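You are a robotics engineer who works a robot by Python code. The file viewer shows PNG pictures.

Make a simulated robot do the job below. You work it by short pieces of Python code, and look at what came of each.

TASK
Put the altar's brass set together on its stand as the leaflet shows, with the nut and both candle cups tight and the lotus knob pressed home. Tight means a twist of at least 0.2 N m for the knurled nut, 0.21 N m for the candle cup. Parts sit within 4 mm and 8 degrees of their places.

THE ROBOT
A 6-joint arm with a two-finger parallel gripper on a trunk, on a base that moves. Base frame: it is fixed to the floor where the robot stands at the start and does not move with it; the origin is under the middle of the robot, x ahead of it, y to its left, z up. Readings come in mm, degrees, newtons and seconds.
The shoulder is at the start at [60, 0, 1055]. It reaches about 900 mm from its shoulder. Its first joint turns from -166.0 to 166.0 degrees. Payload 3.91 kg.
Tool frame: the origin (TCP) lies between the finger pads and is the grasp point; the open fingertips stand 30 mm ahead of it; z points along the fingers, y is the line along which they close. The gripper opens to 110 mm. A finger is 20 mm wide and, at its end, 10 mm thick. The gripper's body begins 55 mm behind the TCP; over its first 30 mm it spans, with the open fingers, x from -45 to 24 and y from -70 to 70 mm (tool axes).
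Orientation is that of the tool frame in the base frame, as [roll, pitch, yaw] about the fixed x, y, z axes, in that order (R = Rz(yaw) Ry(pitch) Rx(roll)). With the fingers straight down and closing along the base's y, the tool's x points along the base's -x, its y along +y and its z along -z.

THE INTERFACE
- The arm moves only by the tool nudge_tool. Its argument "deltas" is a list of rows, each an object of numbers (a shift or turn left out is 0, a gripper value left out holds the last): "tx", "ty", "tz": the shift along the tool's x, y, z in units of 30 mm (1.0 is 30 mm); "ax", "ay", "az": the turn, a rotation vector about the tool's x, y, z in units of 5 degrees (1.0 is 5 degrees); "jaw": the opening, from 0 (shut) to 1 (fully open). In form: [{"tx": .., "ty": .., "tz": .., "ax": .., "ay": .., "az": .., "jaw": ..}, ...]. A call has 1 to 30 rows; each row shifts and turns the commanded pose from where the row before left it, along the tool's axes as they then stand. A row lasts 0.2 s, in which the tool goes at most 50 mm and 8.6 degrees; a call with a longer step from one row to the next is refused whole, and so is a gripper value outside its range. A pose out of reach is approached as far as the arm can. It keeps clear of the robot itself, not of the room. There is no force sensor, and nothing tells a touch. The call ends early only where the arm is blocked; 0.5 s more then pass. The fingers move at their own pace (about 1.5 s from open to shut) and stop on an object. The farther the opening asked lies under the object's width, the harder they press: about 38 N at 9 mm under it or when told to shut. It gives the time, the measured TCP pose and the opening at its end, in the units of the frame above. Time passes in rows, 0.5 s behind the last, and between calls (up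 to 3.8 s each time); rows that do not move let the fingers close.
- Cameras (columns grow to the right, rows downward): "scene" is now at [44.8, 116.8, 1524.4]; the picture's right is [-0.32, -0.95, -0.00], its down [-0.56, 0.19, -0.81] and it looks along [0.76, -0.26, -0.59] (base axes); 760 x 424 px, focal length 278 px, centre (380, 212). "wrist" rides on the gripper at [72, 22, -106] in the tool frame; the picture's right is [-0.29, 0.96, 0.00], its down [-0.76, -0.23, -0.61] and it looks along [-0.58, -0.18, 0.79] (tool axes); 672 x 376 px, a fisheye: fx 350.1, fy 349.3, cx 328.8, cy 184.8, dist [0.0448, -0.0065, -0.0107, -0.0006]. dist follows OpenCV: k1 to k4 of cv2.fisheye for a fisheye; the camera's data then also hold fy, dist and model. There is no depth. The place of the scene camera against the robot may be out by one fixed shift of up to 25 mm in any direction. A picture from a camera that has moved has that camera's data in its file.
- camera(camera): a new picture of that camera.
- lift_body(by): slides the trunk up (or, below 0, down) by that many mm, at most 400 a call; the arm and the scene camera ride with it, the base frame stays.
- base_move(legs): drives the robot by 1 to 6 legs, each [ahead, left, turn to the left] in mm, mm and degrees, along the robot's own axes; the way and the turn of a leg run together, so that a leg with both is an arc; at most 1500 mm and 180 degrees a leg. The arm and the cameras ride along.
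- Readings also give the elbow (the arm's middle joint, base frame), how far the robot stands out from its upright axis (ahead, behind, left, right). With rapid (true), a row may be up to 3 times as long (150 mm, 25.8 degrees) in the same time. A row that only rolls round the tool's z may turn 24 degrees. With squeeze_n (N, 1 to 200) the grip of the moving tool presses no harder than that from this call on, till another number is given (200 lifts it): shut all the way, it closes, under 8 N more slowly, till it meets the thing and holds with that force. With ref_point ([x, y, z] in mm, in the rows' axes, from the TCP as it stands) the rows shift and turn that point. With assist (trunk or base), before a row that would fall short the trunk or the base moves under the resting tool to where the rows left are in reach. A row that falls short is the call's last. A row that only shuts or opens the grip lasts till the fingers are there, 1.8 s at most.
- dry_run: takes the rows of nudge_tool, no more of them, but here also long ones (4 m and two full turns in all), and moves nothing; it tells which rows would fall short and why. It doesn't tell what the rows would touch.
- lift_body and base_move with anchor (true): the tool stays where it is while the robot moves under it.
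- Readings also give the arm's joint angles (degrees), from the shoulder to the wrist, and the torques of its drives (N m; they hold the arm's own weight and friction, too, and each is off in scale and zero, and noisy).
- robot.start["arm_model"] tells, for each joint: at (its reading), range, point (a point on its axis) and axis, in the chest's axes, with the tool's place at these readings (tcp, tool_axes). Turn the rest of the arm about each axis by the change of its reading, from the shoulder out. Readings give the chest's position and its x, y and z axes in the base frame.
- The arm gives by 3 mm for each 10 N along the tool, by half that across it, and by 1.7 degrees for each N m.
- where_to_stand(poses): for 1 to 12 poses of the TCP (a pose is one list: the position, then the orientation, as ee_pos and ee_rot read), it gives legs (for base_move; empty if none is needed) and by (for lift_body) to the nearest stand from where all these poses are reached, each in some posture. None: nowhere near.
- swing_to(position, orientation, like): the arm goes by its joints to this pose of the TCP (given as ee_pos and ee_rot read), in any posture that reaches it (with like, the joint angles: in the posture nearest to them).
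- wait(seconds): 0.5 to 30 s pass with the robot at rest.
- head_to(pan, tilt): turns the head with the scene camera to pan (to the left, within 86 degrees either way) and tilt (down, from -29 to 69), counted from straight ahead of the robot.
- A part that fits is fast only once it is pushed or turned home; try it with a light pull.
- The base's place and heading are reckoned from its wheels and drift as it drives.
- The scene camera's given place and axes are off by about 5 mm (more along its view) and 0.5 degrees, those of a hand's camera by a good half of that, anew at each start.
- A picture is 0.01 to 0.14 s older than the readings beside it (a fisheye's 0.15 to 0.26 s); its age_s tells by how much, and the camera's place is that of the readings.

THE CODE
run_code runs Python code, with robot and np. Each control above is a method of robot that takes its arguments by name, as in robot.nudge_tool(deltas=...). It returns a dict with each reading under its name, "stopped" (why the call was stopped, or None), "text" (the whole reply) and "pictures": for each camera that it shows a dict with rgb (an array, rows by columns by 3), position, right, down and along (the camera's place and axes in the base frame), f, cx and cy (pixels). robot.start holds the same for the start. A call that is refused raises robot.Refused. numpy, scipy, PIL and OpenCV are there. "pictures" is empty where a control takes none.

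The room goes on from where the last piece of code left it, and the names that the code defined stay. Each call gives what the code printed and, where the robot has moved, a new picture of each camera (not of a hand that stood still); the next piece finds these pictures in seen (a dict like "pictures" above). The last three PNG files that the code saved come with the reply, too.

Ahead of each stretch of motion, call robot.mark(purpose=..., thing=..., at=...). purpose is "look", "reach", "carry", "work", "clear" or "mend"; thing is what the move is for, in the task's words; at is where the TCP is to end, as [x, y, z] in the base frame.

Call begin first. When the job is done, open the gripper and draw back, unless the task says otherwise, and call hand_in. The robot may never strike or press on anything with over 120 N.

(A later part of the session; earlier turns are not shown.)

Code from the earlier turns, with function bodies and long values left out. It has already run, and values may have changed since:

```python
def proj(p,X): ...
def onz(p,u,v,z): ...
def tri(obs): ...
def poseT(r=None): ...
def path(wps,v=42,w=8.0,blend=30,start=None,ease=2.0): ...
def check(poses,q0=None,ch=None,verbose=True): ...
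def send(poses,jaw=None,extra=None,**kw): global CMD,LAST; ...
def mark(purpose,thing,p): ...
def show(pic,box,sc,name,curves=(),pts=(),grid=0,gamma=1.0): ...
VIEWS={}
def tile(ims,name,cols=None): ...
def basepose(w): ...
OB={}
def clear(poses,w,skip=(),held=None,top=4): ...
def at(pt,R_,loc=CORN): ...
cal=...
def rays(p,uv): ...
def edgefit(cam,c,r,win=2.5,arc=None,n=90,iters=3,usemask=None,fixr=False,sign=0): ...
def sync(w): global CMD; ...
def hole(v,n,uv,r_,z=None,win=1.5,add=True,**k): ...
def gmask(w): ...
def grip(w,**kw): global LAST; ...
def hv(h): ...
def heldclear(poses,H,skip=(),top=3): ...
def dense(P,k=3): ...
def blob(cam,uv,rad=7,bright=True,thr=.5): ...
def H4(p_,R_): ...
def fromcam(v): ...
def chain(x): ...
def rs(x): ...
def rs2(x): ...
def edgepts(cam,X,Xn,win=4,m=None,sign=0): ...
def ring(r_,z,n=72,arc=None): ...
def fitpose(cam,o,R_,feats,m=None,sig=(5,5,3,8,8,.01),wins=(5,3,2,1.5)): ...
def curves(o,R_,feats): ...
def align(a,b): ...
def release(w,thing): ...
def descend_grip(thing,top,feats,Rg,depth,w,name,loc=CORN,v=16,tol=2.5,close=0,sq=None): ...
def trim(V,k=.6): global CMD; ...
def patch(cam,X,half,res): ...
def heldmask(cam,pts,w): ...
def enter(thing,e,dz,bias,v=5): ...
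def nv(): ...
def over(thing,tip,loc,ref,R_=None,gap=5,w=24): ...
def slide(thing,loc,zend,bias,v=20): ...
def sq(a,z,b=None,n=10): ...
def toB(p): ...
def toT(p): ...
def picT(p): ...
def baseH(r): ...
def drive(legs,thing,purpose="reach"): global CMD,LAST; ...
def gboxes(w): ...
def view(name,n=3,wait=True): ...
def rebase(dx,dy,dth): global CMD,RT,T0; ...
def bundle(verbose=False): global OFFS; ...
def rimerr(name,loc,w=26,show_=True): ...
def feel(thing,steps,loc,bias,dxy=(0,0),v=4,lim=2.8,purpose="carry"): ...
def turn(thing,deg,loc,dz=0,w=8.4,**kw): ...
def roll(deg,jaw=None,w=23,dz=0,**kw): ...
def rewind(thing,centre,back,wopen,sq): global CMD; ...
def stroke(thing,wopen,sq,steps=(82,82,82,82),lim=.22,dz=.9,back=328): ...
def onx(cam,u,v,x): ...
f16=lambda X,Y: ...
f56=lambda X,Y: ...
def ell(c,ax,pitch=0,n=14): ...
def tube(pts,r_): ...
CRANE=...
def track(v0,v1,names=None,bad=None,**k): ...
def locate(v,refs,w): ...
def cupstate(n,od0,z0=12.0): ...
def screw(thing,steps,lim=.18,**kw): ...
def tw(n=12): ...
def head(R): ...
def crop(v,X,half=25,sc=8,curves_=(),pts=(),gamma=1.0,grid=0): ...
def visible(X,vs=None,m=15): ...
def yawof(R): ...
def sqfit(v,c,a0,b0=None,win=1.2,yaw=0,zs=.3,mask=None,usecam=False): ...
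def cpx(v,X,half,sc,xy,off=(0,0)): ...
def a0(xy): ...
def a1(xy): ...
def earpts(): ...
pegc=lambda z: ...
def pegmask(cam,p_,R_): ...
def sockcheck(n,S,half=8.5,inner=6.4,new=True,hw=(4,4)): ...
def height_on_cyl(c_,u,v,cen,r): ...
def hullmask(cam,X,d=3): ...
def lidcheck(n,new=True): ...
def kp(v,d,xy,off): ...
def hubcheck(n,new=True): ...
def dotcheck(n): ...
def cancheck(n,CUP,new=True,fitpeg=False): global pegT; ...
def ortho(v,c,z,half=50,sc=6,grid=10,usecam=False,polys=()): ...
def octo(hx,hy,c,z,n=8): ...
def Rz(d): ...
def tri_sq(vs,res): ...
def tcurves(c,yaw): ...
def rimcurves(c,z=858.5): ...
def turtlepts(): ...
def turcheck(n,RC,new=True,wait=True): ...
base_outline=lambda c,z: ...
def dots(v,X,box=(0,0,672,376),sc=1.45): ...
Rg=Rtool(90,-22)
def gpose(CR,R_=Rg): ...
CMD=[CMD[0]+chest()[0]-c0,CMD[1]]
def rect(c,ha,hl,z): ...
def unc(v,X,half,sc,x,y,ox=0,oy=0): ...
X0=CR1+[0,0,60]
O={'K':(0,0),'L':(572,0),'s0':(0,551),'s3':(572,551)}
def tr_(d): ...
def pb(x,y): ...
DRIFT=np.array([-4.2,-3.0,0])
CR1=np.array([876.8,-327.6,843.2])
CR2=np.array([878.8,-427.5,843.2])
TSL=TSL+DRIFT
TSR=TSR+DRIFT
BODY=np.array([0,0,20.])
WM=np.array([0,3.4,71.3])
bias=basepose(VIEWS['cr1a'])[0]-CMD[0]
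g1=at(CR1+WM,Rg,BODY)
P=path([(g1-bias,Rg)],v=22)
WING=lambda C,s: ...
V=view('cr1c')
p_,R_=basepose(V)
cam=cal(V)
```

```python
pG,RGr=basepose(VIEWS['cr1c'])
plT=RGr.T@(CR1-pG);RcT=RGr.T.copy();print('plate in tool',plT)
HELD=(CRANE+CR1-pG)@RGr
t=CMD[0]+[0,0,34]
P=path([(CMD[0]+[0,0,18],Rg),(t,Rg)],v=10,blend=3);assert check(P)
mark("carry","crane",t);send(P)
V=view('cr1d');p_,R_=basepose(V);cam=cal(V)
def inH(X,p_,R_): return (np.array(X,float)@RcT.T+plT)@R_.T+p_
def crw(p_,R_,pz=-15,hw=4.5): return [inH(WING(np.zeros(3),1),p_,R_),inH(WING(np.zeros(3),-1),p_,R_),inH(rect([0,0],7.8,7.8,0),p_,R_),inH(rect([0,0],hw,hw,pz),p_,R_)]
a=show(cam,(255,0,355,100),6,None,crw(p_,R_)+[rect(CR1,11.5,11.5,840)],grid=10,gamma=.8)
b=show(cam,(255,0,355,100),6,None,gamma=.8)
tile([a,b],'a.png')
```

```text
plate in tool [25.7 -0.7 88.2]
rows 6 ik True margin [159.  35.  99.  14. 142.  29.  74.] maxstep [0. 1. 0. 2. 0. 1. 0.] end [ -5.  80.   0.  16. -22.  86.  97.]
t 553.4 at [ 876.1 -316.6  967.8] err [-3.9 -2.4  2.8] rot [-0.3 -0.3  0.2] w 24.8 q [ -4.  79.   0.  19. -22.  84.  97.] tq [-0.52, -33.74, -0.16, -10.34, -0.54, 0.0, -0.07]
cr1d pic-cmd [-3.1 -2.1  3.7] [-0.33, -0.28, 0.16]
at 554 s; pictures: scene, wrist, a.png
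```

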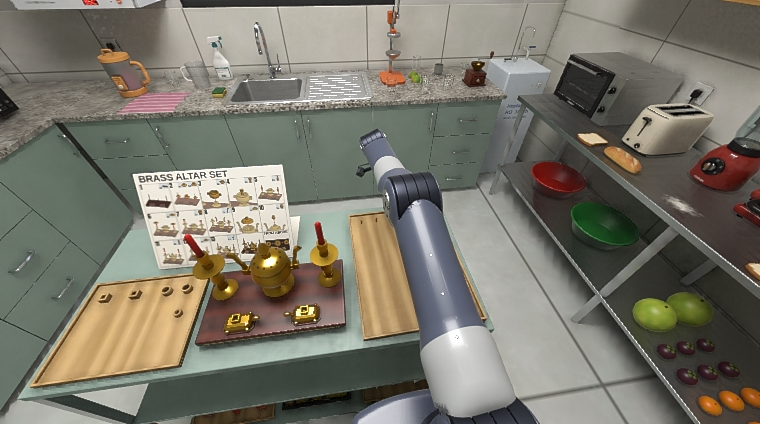

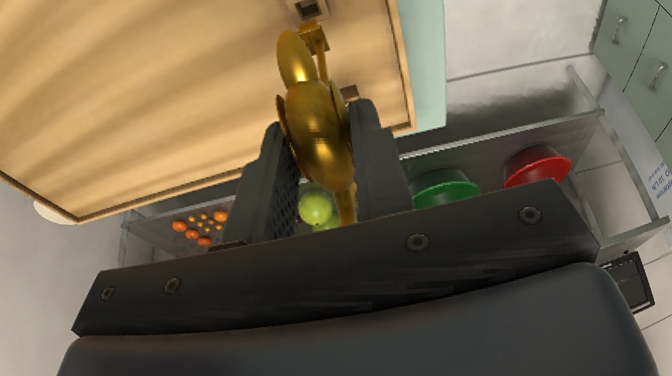

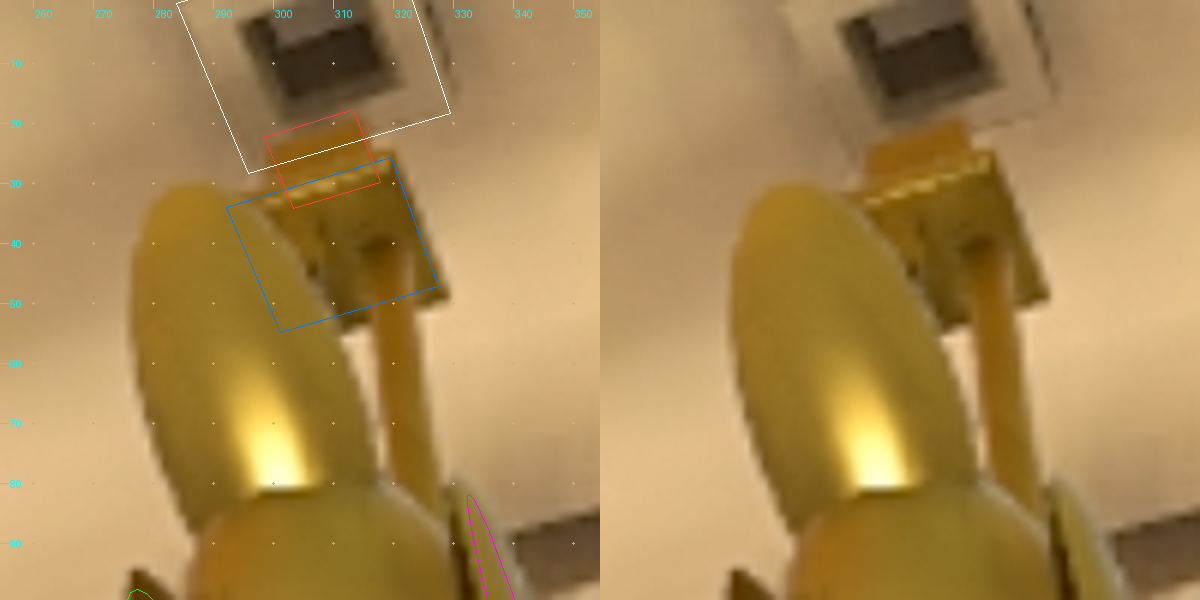

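```python
for uv in [(294.5,3.6),(301.5,19.2),(321,13.8)]: print('hole',onz(cam,*uv,840))
for uv in [(296.5,29),(329.5,18.6)]: print('holder',onz(cam,*uv,840))
zp=(p_+R_@plT)[2];print('plate now',p_+R_@plT)
for uv in [(319.6,25.8),(329,49.3),(311.5,54.5)]: print('plate',onz(cam,*uv,zp))
for dz in (-13,-14,-15,-16):
    print(dz,[onz(cam,*uv,zp+dz).round(1) for uv in [(298.4,24),(314.7,18.8)]])
pegT=plT+RcT@np.array([0,0,-14.5])
tgt=at(TSL+[0,0,22],Rg,pegT);print(tgt)
P=path([(np.array([800,-300,1015.]),Rg),(np.array([535,-215,1030.]),Rg),(np.array([530,60,1028.]),Rg),(tgt,Rg)],blend=[40,90,40],v=45)
print(check(P));clear(P,25,skip=('crane1',));heldclear(P,HELD,skip=('crane1','hold1'),top=5)
Pf=[(at(TSL+[0,0,2.5],Rg,plT),Rg)];clear(Pf,25,skip=('crane1',));clear(Pf,50,skip=('crane1',));heldclear(Pf,HELD,skip=('crane1','turL'))
```

```text
hole [ 870.6 -320.8  840. ]
hole [ 871.  -333.5  840. ]
hole [ 884.  -333.8  840. ]
holder [ 865.5 -339.6  840. ]
holder [ 888.2 -339.2  840. ]
plate now [ 876.3 -326.2  876.8]
plate [ 884.  -318.4  876.8]
plate [ 884.5 -335.7  876.8]
plate [ 874.  -335.8  876.8]
-13 [array([ 871.7, -321.5,  863.8]), array([ 881.5, -321.3,  863.8])]
-14 [array([ 871.5, -322.1,  862.8]), array([ 881.4, -321.9,  862.8])]
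-15 [array([ 871.4, -322.7,  861.8]), array([ 881.3, -322.6,  861.8])]
-16 [array([ 871.2, -323.3,  860.8]), array([ 881.2, -323.2,  860.8])]
[ 546.2  167.  1019. ]
rows 19 ik True margin [107.  41.  99.  20. 140.  19.  24.] maxstep [ 6.  8.  0. 13.  2.  5.  5.] end [-57.  66.   0.  37. -12.  96. 148.]
True
clear [('canR', (18.0, 'cam', 7)), ('canL', (29.9, 'body', 18)), ('cupL', (47.4, 'body', 18)), ('cupR', (55.5, 'cam', 7))]
held [('turL', (22.7, 18)), ('turR', (32.2, 13)), ('crane2', (54.9, 0)), ('stand', (58.9, 18)), ('bowl', (59.3, 16))]
clear [('cupL', (24.7, 'body', 0)), ('canL', (29.9, 'body', 0)), ('rodL', (43.9, 'body', 0)), ('dishL', (49.3, 'body', 0))]
clear [('cupL', (24.7, 'body', 0)), ('canL', (29.9, 'body', 0)), ('dishL', (41.4, 'fing', 0)), ('rodL', (43.9, 'body', 0))]
held [('stand', (24.9, 0)), ('dishL', (66.6, 0)), ('lid', (71.0, 0))]
at 554 s; pictures: none, as the robot has not moved
```

```python
plT=plT+RcT@np.array([-.1,-.8,0]);pegT=plT+RcT@np.array([0,0,-14.])
bias=p_-CMD[0];print(bias)
tgt=at(TSL+[0,0,20],Rg,pegT)-bias
P=path([(np.array([790,-325,1012.]),Rg),(np.array([525,-250,1026.]),Rg),(np.array([530,60,1024.]),Rg),(tgt,Rg)],blend=[40,90,40],v=42)
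assert check(P);assert clear(P,25,skip=('crane1',))>24;assert heldclear(P,HELD,skip=('crane1','hold1'),top=5)>15
mark("carry","crane",tgt);send(P)
V=view('cr1e');p_,R_=basepose(V);cam=cal(V)
def crw(p_,R_,pz=-14,hw=5): return [inH(WING(np.zeros(3),1),p_,R_),inH(WING(np.zeros(3),-1),p_,R_),inH(rect([0,0],8.4,8.4,0),p_,R_),inH(rect([0,0],hw,hw,pz),p_,R_)]
a=show(cam,(260,0,350,80),7,None,crw(p_,R_)+[rect(TSL,9.1,9.1,891.1),rect(TSL,7.1,7.1,891.1)],grid=10,gamma=.9)
b=show(cam,(260,0,350,80),7,None,gamma=.9)
tile([a,b],'a.png')
```

```text
[-3.5 -2.2  3.2]
rows 21 ik True margin [107.  41.  99.  20. 139.  18.  24.] maxstep [ 6.  8.  0. 13.  2.  5.  5.] end [-57.  67.   0.  35. -12.  97. 148.]
clear [('canL', (26.2, 'body', 20)), ('cupL', (40.4, 'body', 20)), ('canR', (46.8, 'cam', 8)), ('lid', (54.5, 'tip', 17))]
held [('turL', (17.1, 20)), ('turR', (28.1, 15)), ('crane2', (52.6, 0)), ('stand', (53.0, 20)), ('bowl', (57.9, 17))]
t 558.6 at [ 546.1  165.5 1013.9] err [-3.7 -4.4  0.6] rot [-0.1 -0.3 -0. ] w 24.8 q [-57.  66.   0.  37. -12.  95. 148.] tq [0.23, -29.7, -0.19, -10.25, -0.34, 0.24, -0.09]
cr1e pic-cmd [-3.7 -3.2  1.6] [-0.15, -0.17, -0.03]
at 559 s; pictures: scene, wrist, a.png
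```

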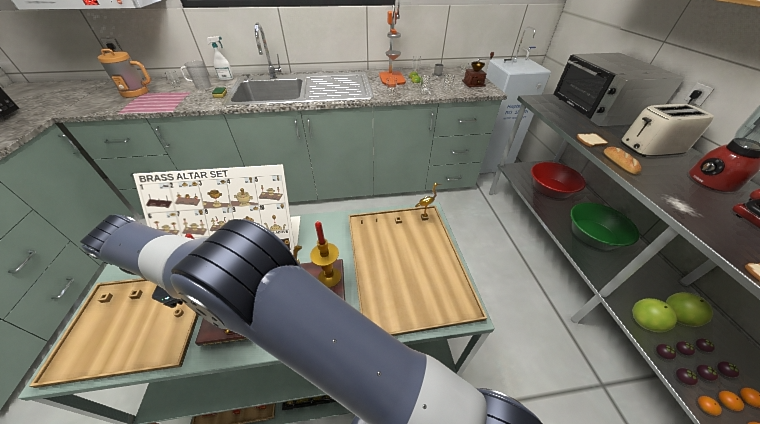

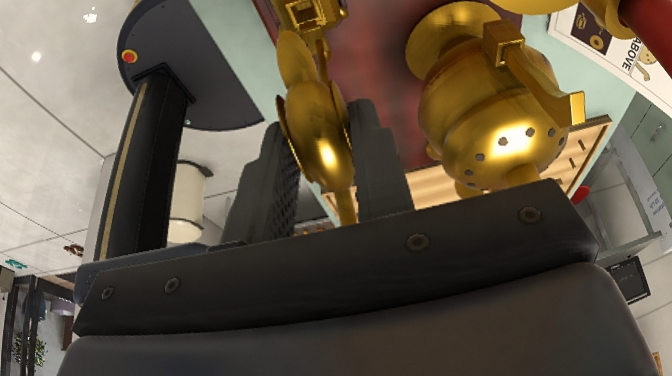

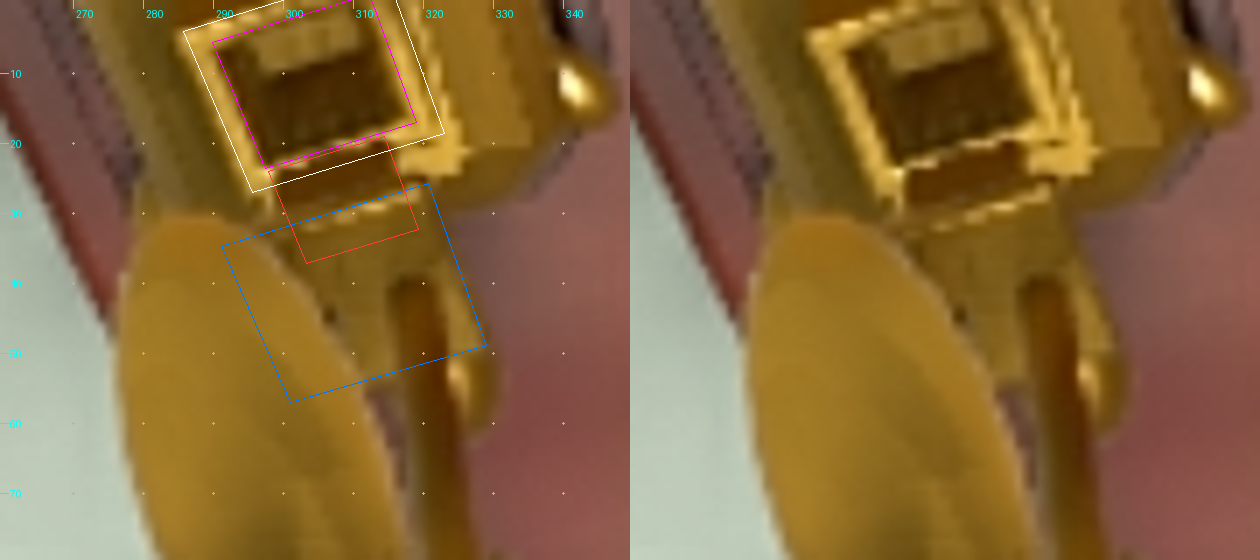

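```python
def crmask(cam,p_,R_):
    m=hullmask(cam,np.vstack([inH(rect([0,0],5,5,-14),p_,R_),inH(rect([0,0],5,5,0),p_,R_)]),3)
    m|=hullmask(cam,np.vstack([inH(rect([0,0],8.4,8.4,-2.5),p_,R_),inH(rect([0,0],8.4,8.4,0),p_,R_)]),3)
    m[28:,270:305]=True
    return m
def crcheck(n,S,new=True,fit=True):
    V=view(n) if new else VIEWS[n];cam=cal(V);p_,R_=basepose(V);c=S
    if fit:
        try: c=sqfit(n,S,7.1,win=2.2,zs=.3,mask=crmask(cam,p_,R_),sign=1)[0]
        except Exception as ex: print('nofit',ex)
    e=p_+R_@pegT-c;print('e',e,'bias',p_-CMD[0])
    a=show(cam,(265,0,345,70),8,None,crw(p_,R_)+[rect(c,9.1,9.1,891.1),rect(c,7.1,7.1,891.1)],grid=10,gamma=.9)
    b=show(cam,(265,0,345,70),8,None,gamma=.9);tile([a,b],'a.png')
    return c,e,p_-CMD[0]
c,e,bias=crcheck('cr1e',TSL,new=False)
assert np.hypot(*(c-TSL)[:2])<2
t=CMD[0]+[-.8*e[0],-.8*e[1],-(e[2]-4.5)]
mark("carry","crane",t);send(path([(t,Rg)],v=9))
c,e,bias=crcheck('cr1f',c)
```

```text
cr1e [545.1 158.1 891.1] yaw 0.7 half 7.04 7.04 n 25 med 0.13
e [ 1.2 -2.  17.4] bias [-3.1 -3.7  0.7]
t 559.9 at [ 547.2  169.4 1001.1] err [-1.7 -2.2  0.7] rot [-0.1 -0.3 -0. ] w 24.8 q [-57.  67.   0.  37. -12.  95. 148.] tq [-0.02, -30.73, 0.14, -9.27, -0.26, 0.18, -0.01]
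cr1f pic-cmd [-3.1 -3.1  1.1] [-0.14, -0.26, -0.02]
cr1f [546.1 158.8 891.1] yaw 3.7 half 6.94 6.94 n 18 med 0.09
e [-0.  -0.   4.8] bias [-2.4 -2.6  1. ]
at 560 s; pictures: scene, wrist, a.png
```

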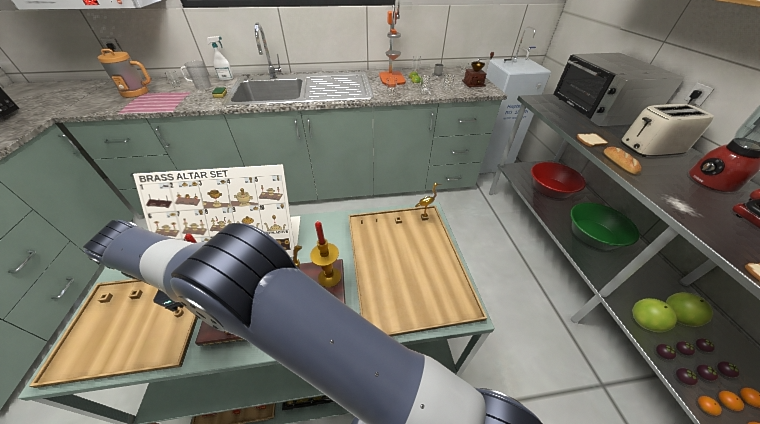

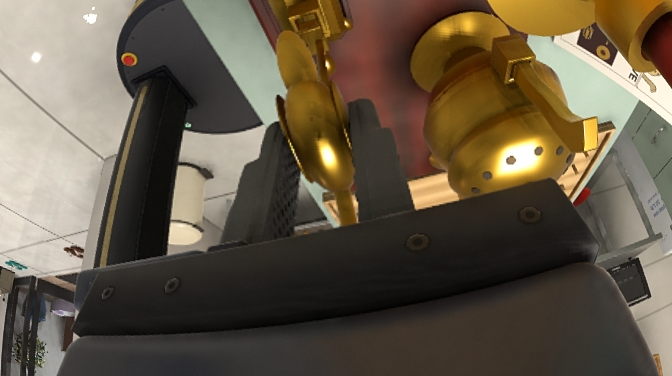

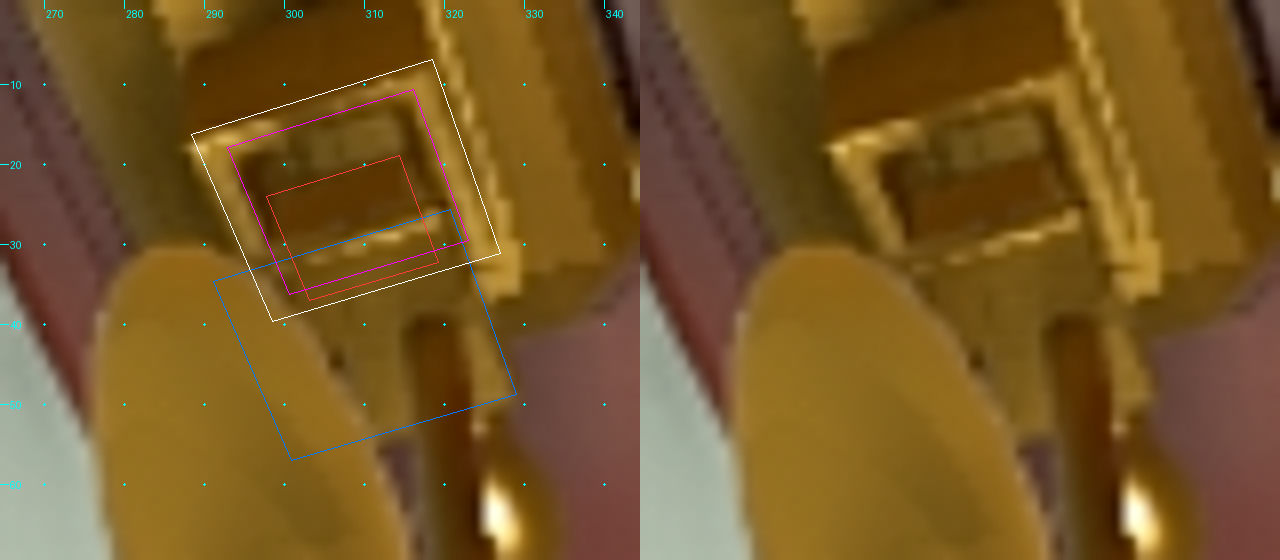

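```python
g,dt=enter("crane",[.3,.2],11,bias,v=4)
c2,e,b2=crcheck('cr1g',c,fit=False)
```

```text
t 561.5 at [546.  169.2 996.2] err [-2.6 -2.2  6.8] rot [ 0.  -0.5  0.2] w 24.8 q [-57.  68.   0.  37. -12.  94. 148.] tq [-0.49, -22.85, 0.05, -6.48, 0.14, -0.16, 0.02]
give [-0.2  0.5  5.9] dtq [-0.6  8.1  0.3  3.2  0.4 -0.4  0. ]
cr1g pic-cmd [-2.9 -3.4  7.2] [-0.07, -0.4, -0.02]
e [-0.4 -0.3 -0.1] bias [-2.8 -2.8  7. ]
at 562 s; pictures: scene, wrist, a.png
```

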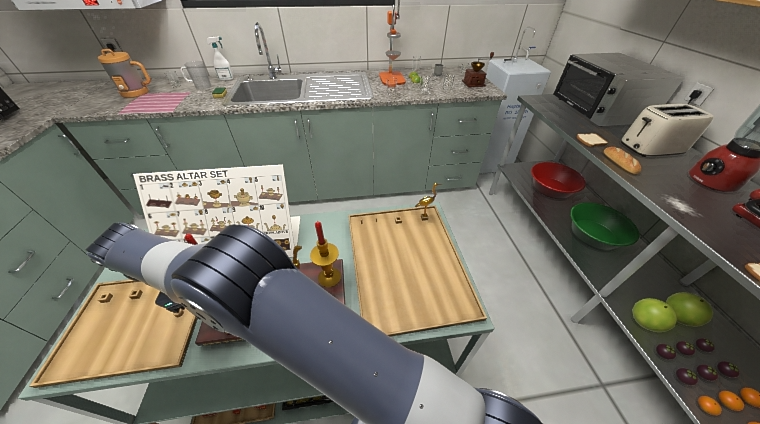

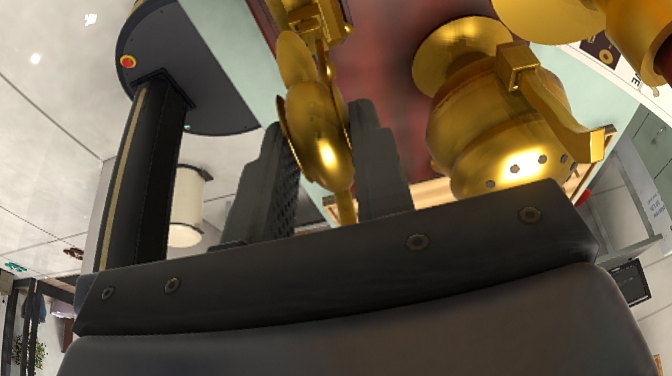

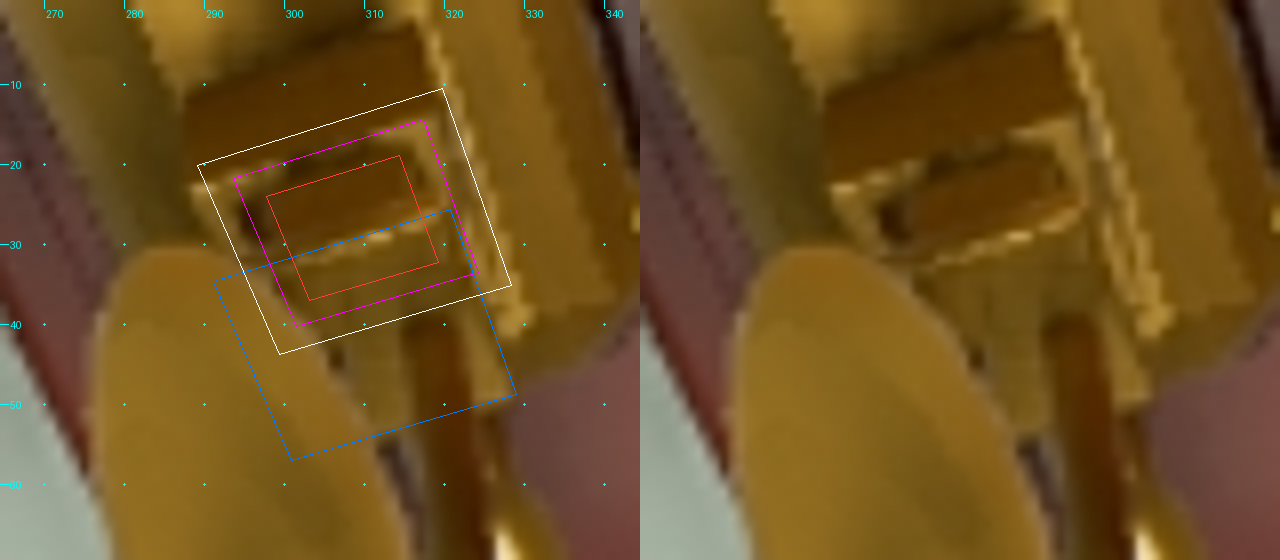

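```python
V=view('cr1h',n=8);
def rectify(v,z,cen,half=14,sc=24,polys=()):
    return ortho(v,cen,z,half,sc,grid=2,polys=polys)
ims=[]
for v in ['cr1e','cr1f','cr1h']:
    p_,R_=basepose(VIEWS[v]);print(v,p_+R_@pegT)
    ims.append(rectify(v,891.1,[545.5,158],half=13,sc=20))
tile(ims,'a.png')
cam=cal(VIEWS['cr1h']);show(cam,(280,2,335,48),20,'b.png',grid=5,gamma=.8)
```

```text
cr1h pic-cmd [-2.9 -3.5  7.2] [-0.09, -0.41, -0.02]
cr1e [546.2 156.1 908.5]
cr1f [546.1 158.8 895.9]
cr1h [545.7 158.5 890.9]
at 563 s; pictures: scene, wrist, a.png, b.png
```

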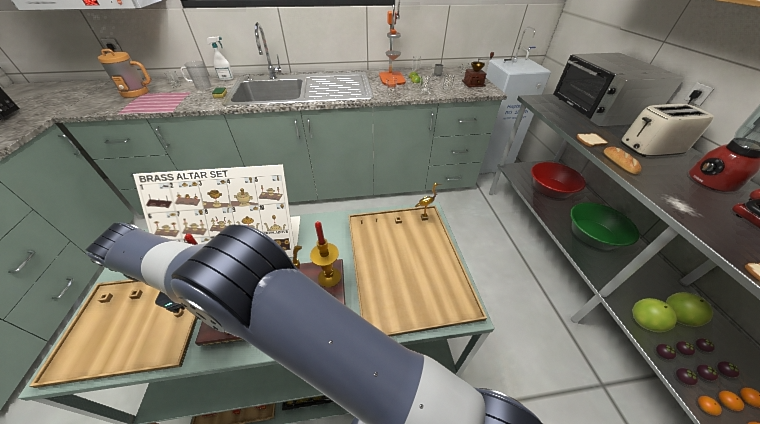

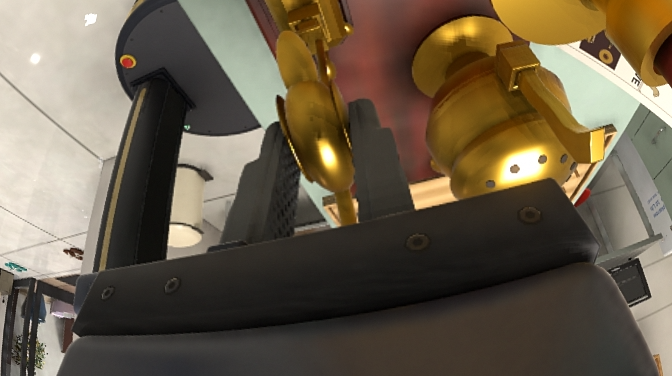

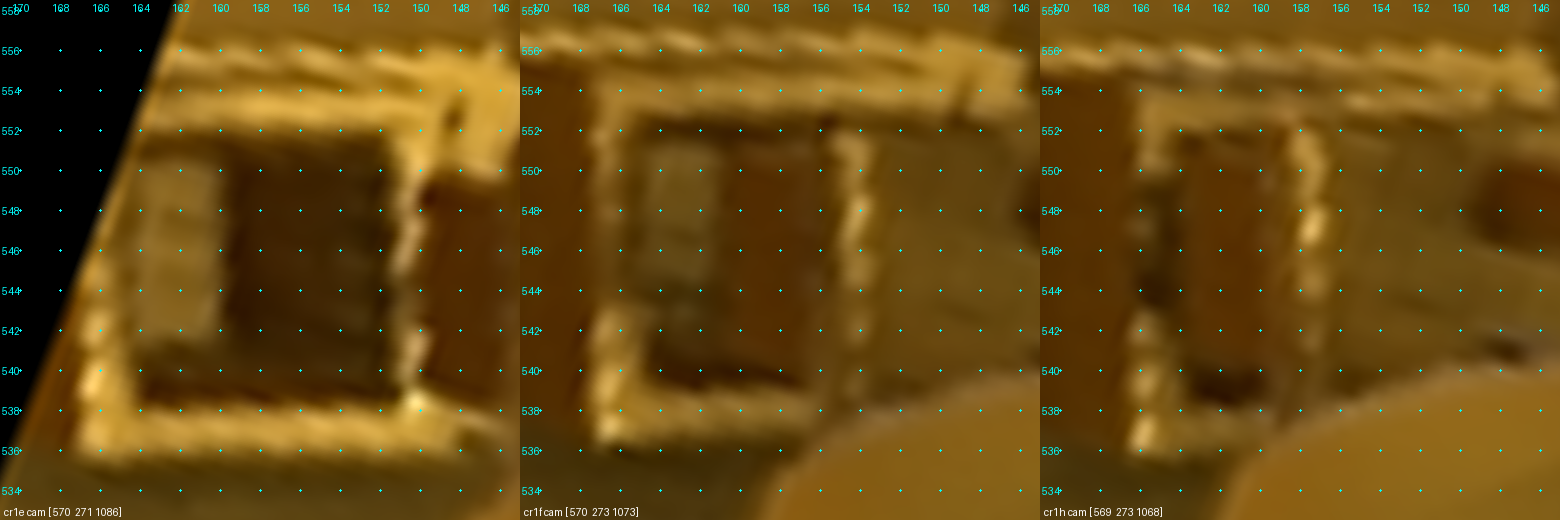

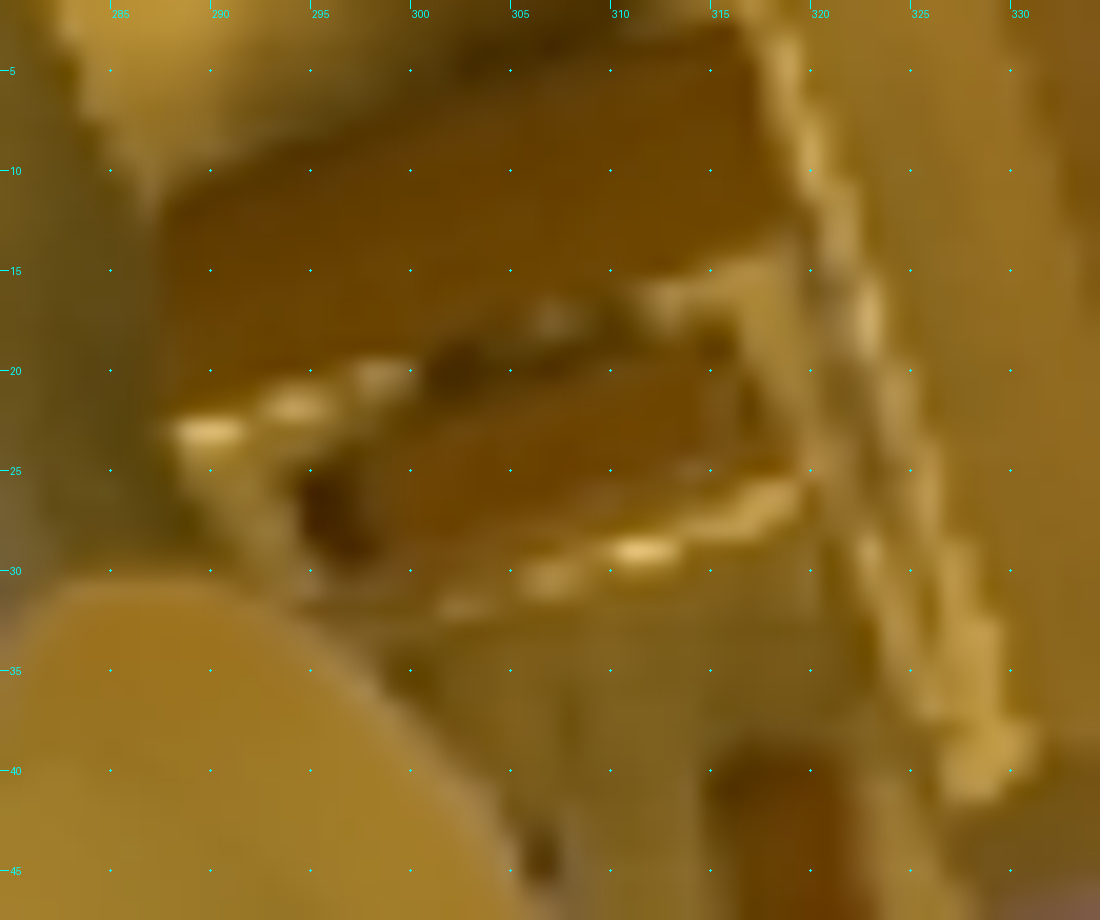

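```python
t1=CMD[0]+[0,0,6.3];t2=t1+[-.6,-1.0,.2];t3=t2+[0,0,-4.5]
mark("mend","crane",t3)
P=path([(t1,Rg)],v=6,ease=1)+[(t2,Rg),(t2,Rg)]+path([(t3,Rg)],v=2.5,ease=1,start=[t2,Rg])
send(P);print('give',poseT()[0]-CMD[0]-bias)
c2,e,b2=crcheck('cr1i',np.array([545.2,157.6,891.1]),fit=False)
```

```text
t 564.4 at [545.1 167.4 992.6] err [-2.9 -2.9  1.2] rot [-0.1 -0.1 -0. ] w 24.8 q [-57.  67.   0.  38. -12.  93. 148.] tq [0.12, -30.23, 0.04, -10.05, -0.29, 0.25, -0.08]
give [-0.5 -0.3  0.3]
cr1i pic-cmd [-2.7 -4.   2.4] [-0.13, -0.24, 0.17]
e [-0.5 -0.9 -3.4] bias [-2.7 -3.5  1.8]
at 565 s; pictures: scene, wrist, a.png
```

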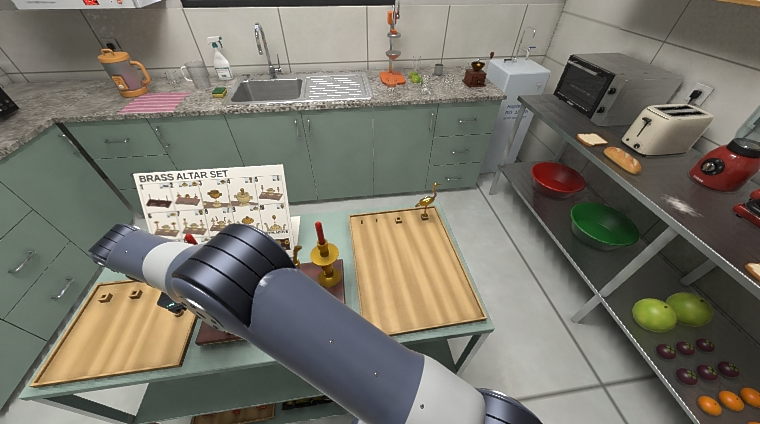

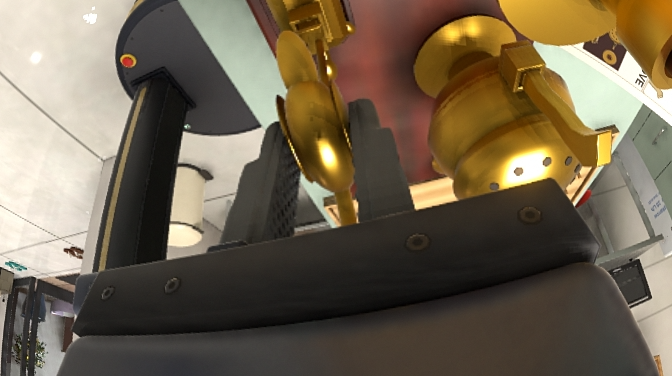

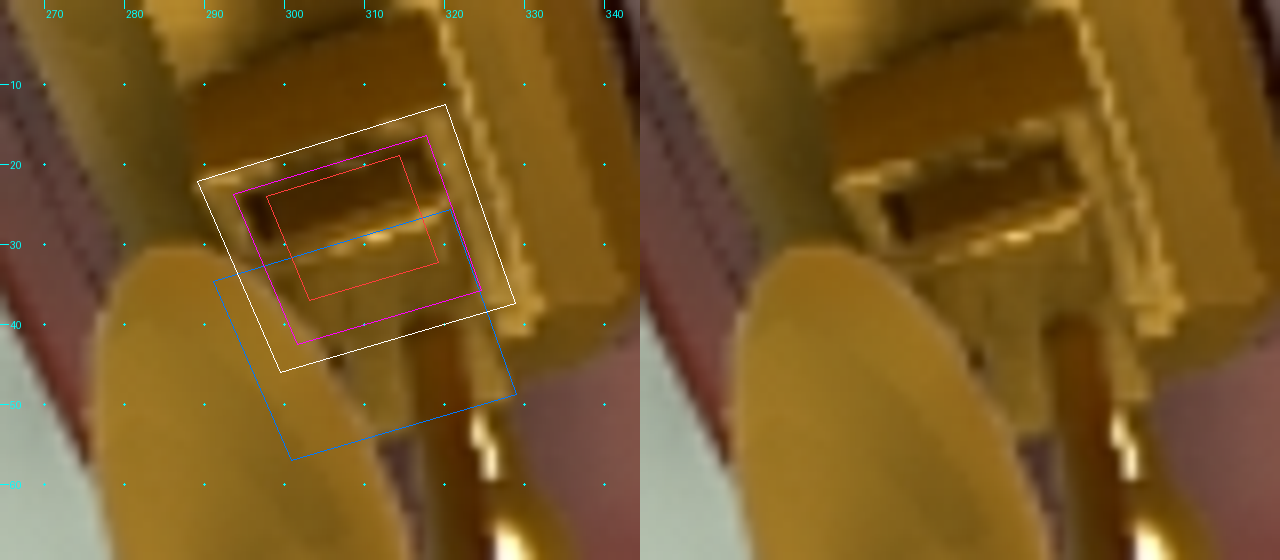

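```python
bias=b2.copy()
hit=feel("crane",[7,2.5,1.5],pegT,bias,dxy=(.2,.3),v=4,lim=1.6)
print(hit)
c2,e,b3=crcheck('cr1j',np.array([545.2,157.6,891.1]),fit=False)
```

```text
t 565.9 at [545.1 167.7 985.4] err [-3.1 -2.9  1. ] rot [-0.1 -0.1  0.1] w 24.8 q [-57.  68.   0.  38. -12.  93. 148.] tq [0.3, -31.23, -0.03, -8.93, -0.44, 0.11, -0.04]
   point [544.4 157.6 880. ] give [-0.3  0.6 -0.8] dtq [ 0.6 -0.5  0.2  0.4 -0.2 -0.1  0. ]
t 566.9 at [544.9 167.1 981.6] err [-3.3 -3.5 -0.3] rot [-0.1 -0.1  0.1] w 24.8 q [-57.  68.   0.  38. -12.  92. 148.] tq [0.12, -31.26, -0.12, -9.27, -0.38, 0.1, -0.02]
   point [544.2 157.  876.2] give [-0.5 -0.  -2.1] dtq [ 0.4 -0.6  0.1  0.  -0.1 -0.1  0. ]
t 567.3 at [544.4 167.3 981.5] err [-3.8 -3.4  1.1] rot [-0.1 -0.2 -0.1] w 24.8 q [-57.  68.   0.  38. -12.  92. 149.] tq [-0.88, -27.2, -0.01, -7.96, -0.12, 0.01, 0.02]
   point [543.9 157.2 876.1] give [-1.   0.1 -0.7] dtq [-0.6  3.5  0.2  1.3  0.1 -0.2  0.1]
True
cr1j pic-cmd [-3.6 -3.3  0.5] [-0.09, -0.29, 0.1]
e [ -1.   -0.3 -15.4] bias [-3.7 -3.3  0.8]
at 568 s; pictures: scene, wrist, a.png
```

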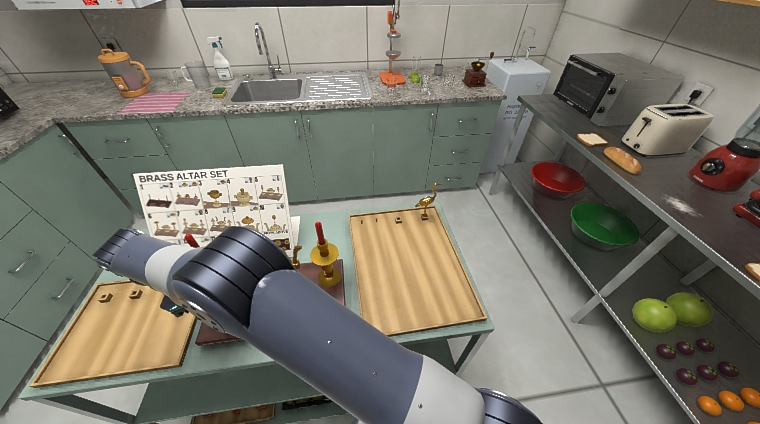

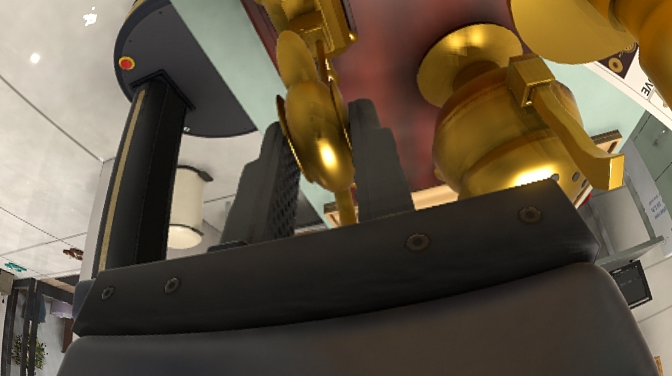

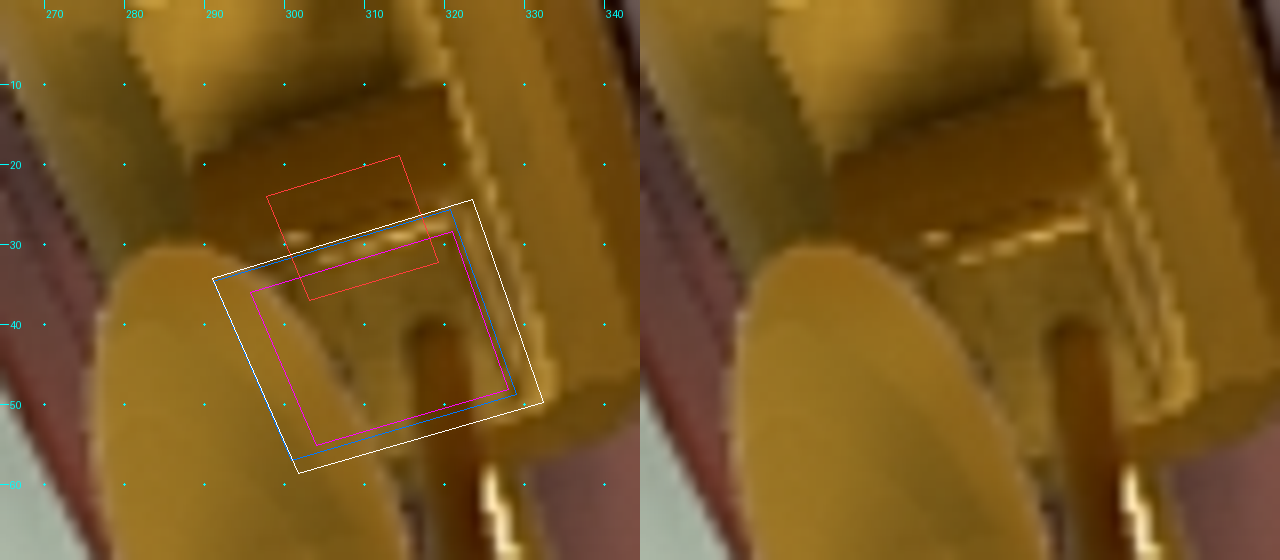

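```python
TSL=np.array([545.0,157.5,891.1])
OB['crane1']=CRANE+TSL+[0,0,2]
release(48,"crane")
V=view('cr1k');p_,R_=basepose(V);cam=cal(V)
a=show(cam,(250,0,400,200),4,None,crw(p_,R_),grid=10,gamma=.9);a.save('a.png')
g2=at(CR2+WM,Rg,BODY);pre2=g2-Rg[:,2]*50-np.array([-3.3,-2.8,2.5])
up=CMD[0]-Rg[:,2]*75
P=path([(up,Rg),(np.array([535,170,1105.]),Rg),(np.array([520,-230,1095.]),Rg),(pre2+[-60,40,45],Rg),(pre2,Rg)],blend=[20,35,90,40],v=45)
print(check(P));clear([(p+np.array([-3.3,-3,1]),R) for p,R in P],48,top=6)
```

```text
grip 47.9 None [-3.3 -3.4 -0.3] [-0.16, -29.19, -0.05, -8.83, -0.17, 0.13, -0.02]
cr1k pic-cmd [-2.9 -3.5 -0. ] [-0.25, -0.31, 0.01]
rows 23 ik True margin [106.  38.  99.  13. 140.   9.  24.] maxstep [ 7.  8.  0. 14.  2.  6.  5.] end [  2.  80.   0.  15. -22.  85.  90.]
True
clear [('crane1', (9.0, 'tip', 0)), ('cupL', (28.0, 'body', 0)), ('crane2', (30.3, 'tip', 21)), ('canL', (31.2, 'body', 1)), ('dishL', (42.8, 'fing', 0)), ('rodL', (48.9, 'body', 0))]
at 569 s; pictures: scene, wrist, a.png
```

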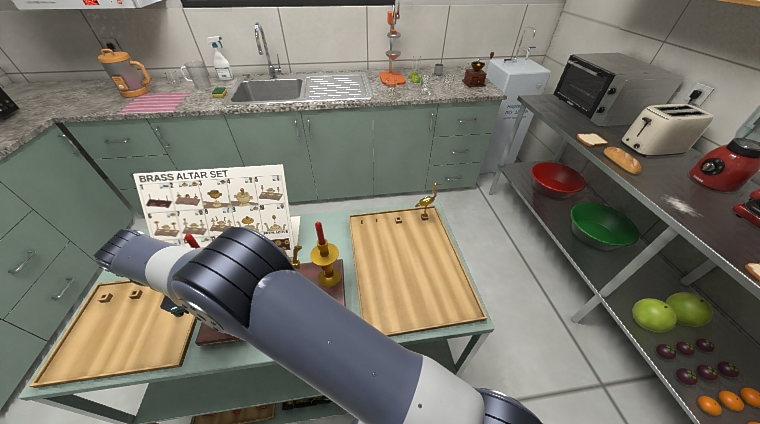

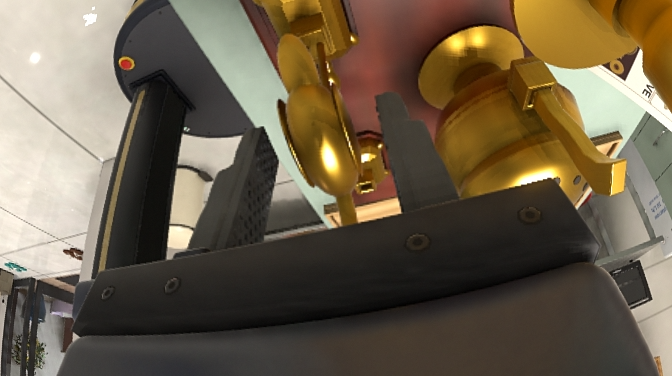

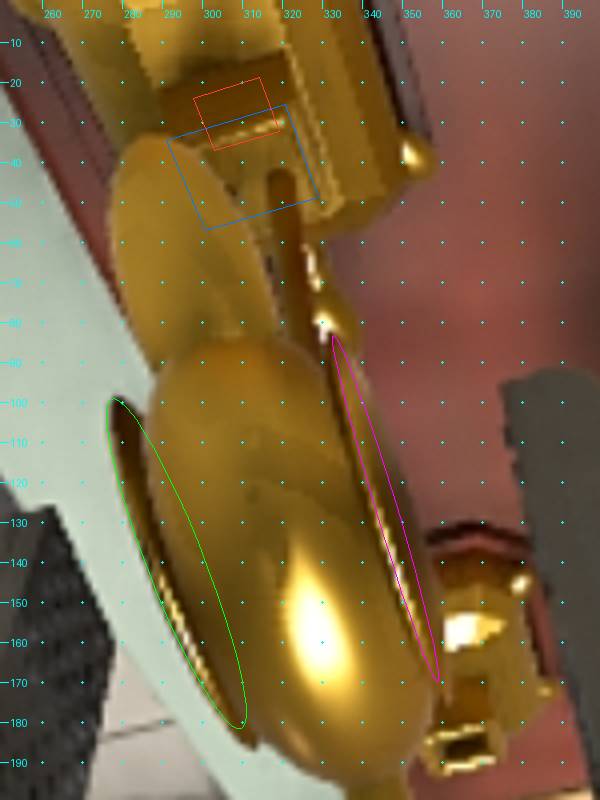

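```python
hi=np.array([543,200,1092.])
P1=path([(CMD[0]-Rg[:,2]*70,Rg),(hi,Rg)],blend=20,v=36,ease=1.5)
P2=path([(np.array([522,110,1100.]),Rg),(np.array([520,-230,1090.]),Rg),(pre2+[-60,40,45],Rg),(pre2,Rg)],blend=[35,90,40],v=45,start=[hi,Rg])
assert check(P1+P2)
b_=np.array([-3.3,-3,1])
assert clear([(p+b_,R) for p,R in P1],48)>7
dense=path([(np.array([522,110,1100.]),Rg),(np.array([520,-230,1090.]),Rg),(pre2+[-60,40,45],Rg),(pre2,Rg)],blend=[35,90,40],v=10,start=[hi,Rg])
assert clear([(p+b_,R) for p,R in dense],48)>18
mark("clear","crane",hi);send(P1)
V=view('cr1up')
mark("reach","second crane",pre2);send(P2,jaw=50)
V=view('cr2a');cam=cal(V)
show(cam,(220,0,440,190),5,'a.png',[WING(CR2,1),WING(CR2,-1),rect(CR2,8.4,8.4,843.2),rect(CR2,11.4,11.4,840)],grid=20)
```

```text
rows 26 ik True margin [106.  38.  99.  13. 140.   3.  24.] maxstep [ 6.  8.  0. 14.  2.  7.  5.] end [  2.  80.   0.  15. -22.  85.  90.]
clear [('crane1', (9.0, 'tip', 0)), ('cupL', (27.8, 'body', 0)), ('canL', (31.2, 'body', 1)), ('dishL', (42.7, 'fing', 0))]
clear [('crane1', (25.1, 'tip', 6)), ('crane2', (30.2, 'tip', 83)), ('canL', (59.0, 'body', 1)), ('canR', (63.7, 'cam', 49))]
t 571.1 at [ 542.2  196.4 1093. ] err [-0.8 -3.6  1. ] rot [-0.3 -0.4  0.2] w 47.9 q [-58.  68.   0.  20. -12. 111. 146.] tq [0.12, -29.77, -0.2, -10.08, -0.23, 0.17, -0.07]
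cr1up pic-cmd [-2.4 -4.2  1.4] [-0.34, -0.32, -0.03]
t 577.0 at [ 880.8 -400.3  982. ] err [-1.3 -5.2  5.1] rot [-0.3 -0.1 -0. ] w 49.7 q [  3.  79.   0.  17. -22.  84.  90.] tq [-0.6, -31.14, -0.39, -9.64, -0.33, -0.1, -0.11]
cr2a pic-cmd [-2.  -4.4  6.1] [-0.24, -0.14, 0.06]
at 577 s; pictures: scene, wrist, a.png
```

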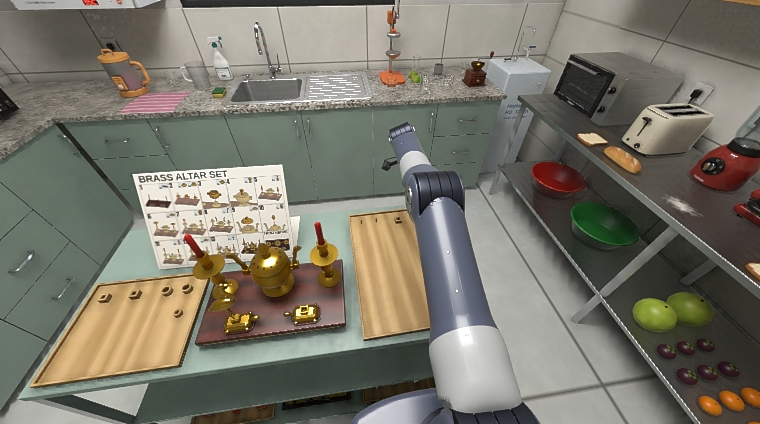

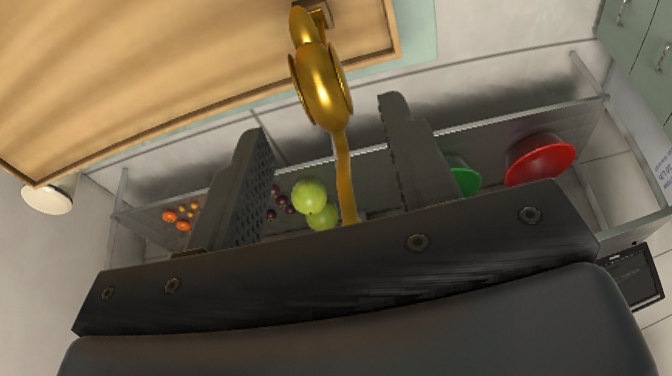

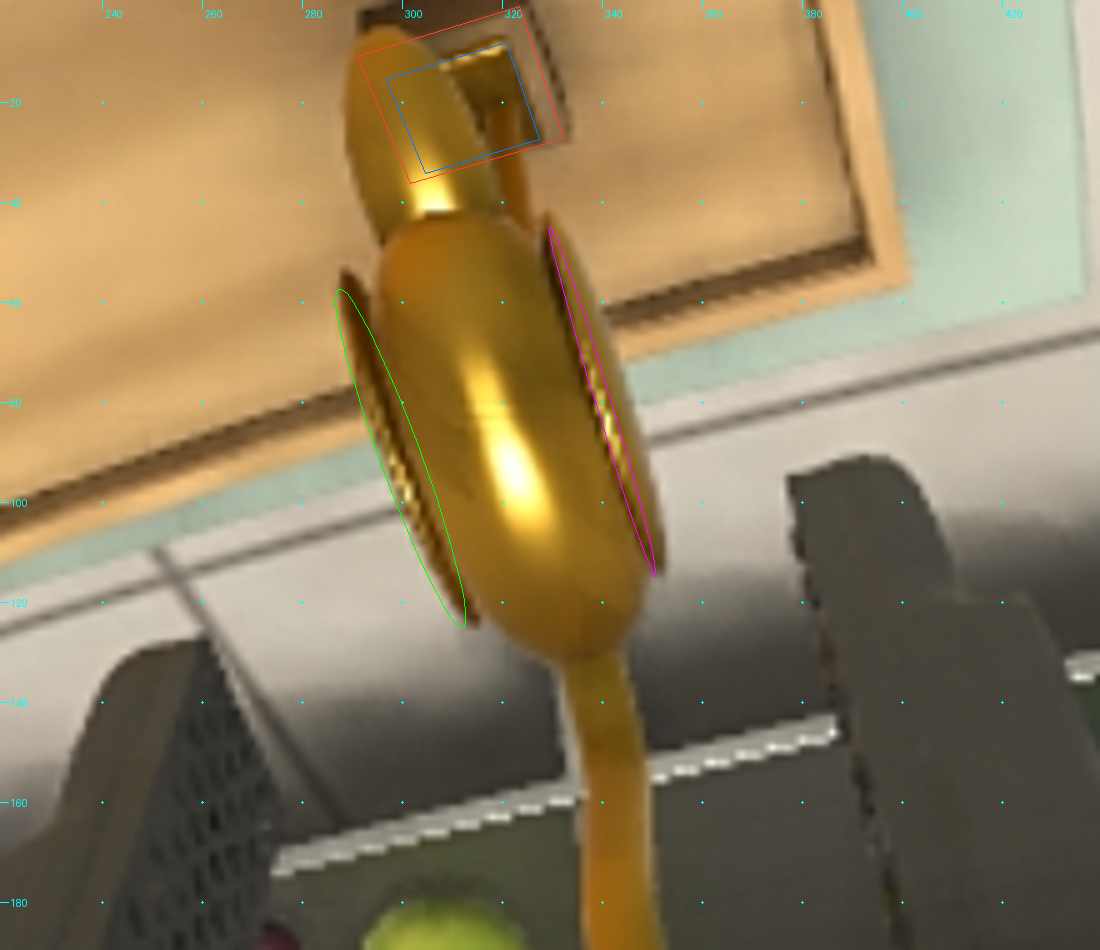

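```python
CR2=np.array([879.2,-427.3,843.2])
bias=basepose(V)[0]-CMD[0];print(bias)
g2=at(CR2+WM+[.2,.5,0],Rg,BODY)
P=path([(g2-bias,Rg)],v=22)
assert check(P);assert clear([(p_+bias,R_) for p_,R_ in P],50)>6
mark("reach","second crane",g2);send(P)
V=view('cr2b');p_,R_=basepose(V);print('grip point',p_+R_@BODY-CR2-WM)
cam=cal(V)
show(cam,(200,0,480,230),4,'a.png',[WING(CR2,1),WING(CR2,-1),rect(CR2,8.4,8.4,843.2),rect(CR2,11.4,11.4,840)],grid=20)
```

```text
[-2.2 -4.6  5.5]
rows 5 ik True margin [160.  34.  99.  13. 142.  31.  82.] maxstep [0. 1. 0. 1. 0. 1. 0.] end [  4.  84.   0.  16. -22.  80.  90.]
clear [('crane2', (9.7, 'tip', 3)), ('hold2', (60.9, 'tip', 4)), ('tray', (73.5, 'tip', 4)), ('hold1', (97.8, 'tip', 4))]
t 578.7 at [ 878.2 -417.   931.2] err [-3.4 -5.7  3.7] rot [-0.2 -0.1  0.1] w 49.7 q [  4.  82.   0.  18. -23.  79.  91.] tq [-0.36, -32.97, -0.1, -9.22, -0.46, -0.21, 0.03]
cr2b pic-cmd [-3.8 -5.6  4.8] [-0.2, -0.01, -0.02]
grip point [-1.2 -0.4 -1. ]
at 579 s; pictures: scene, wrist, a.png
```

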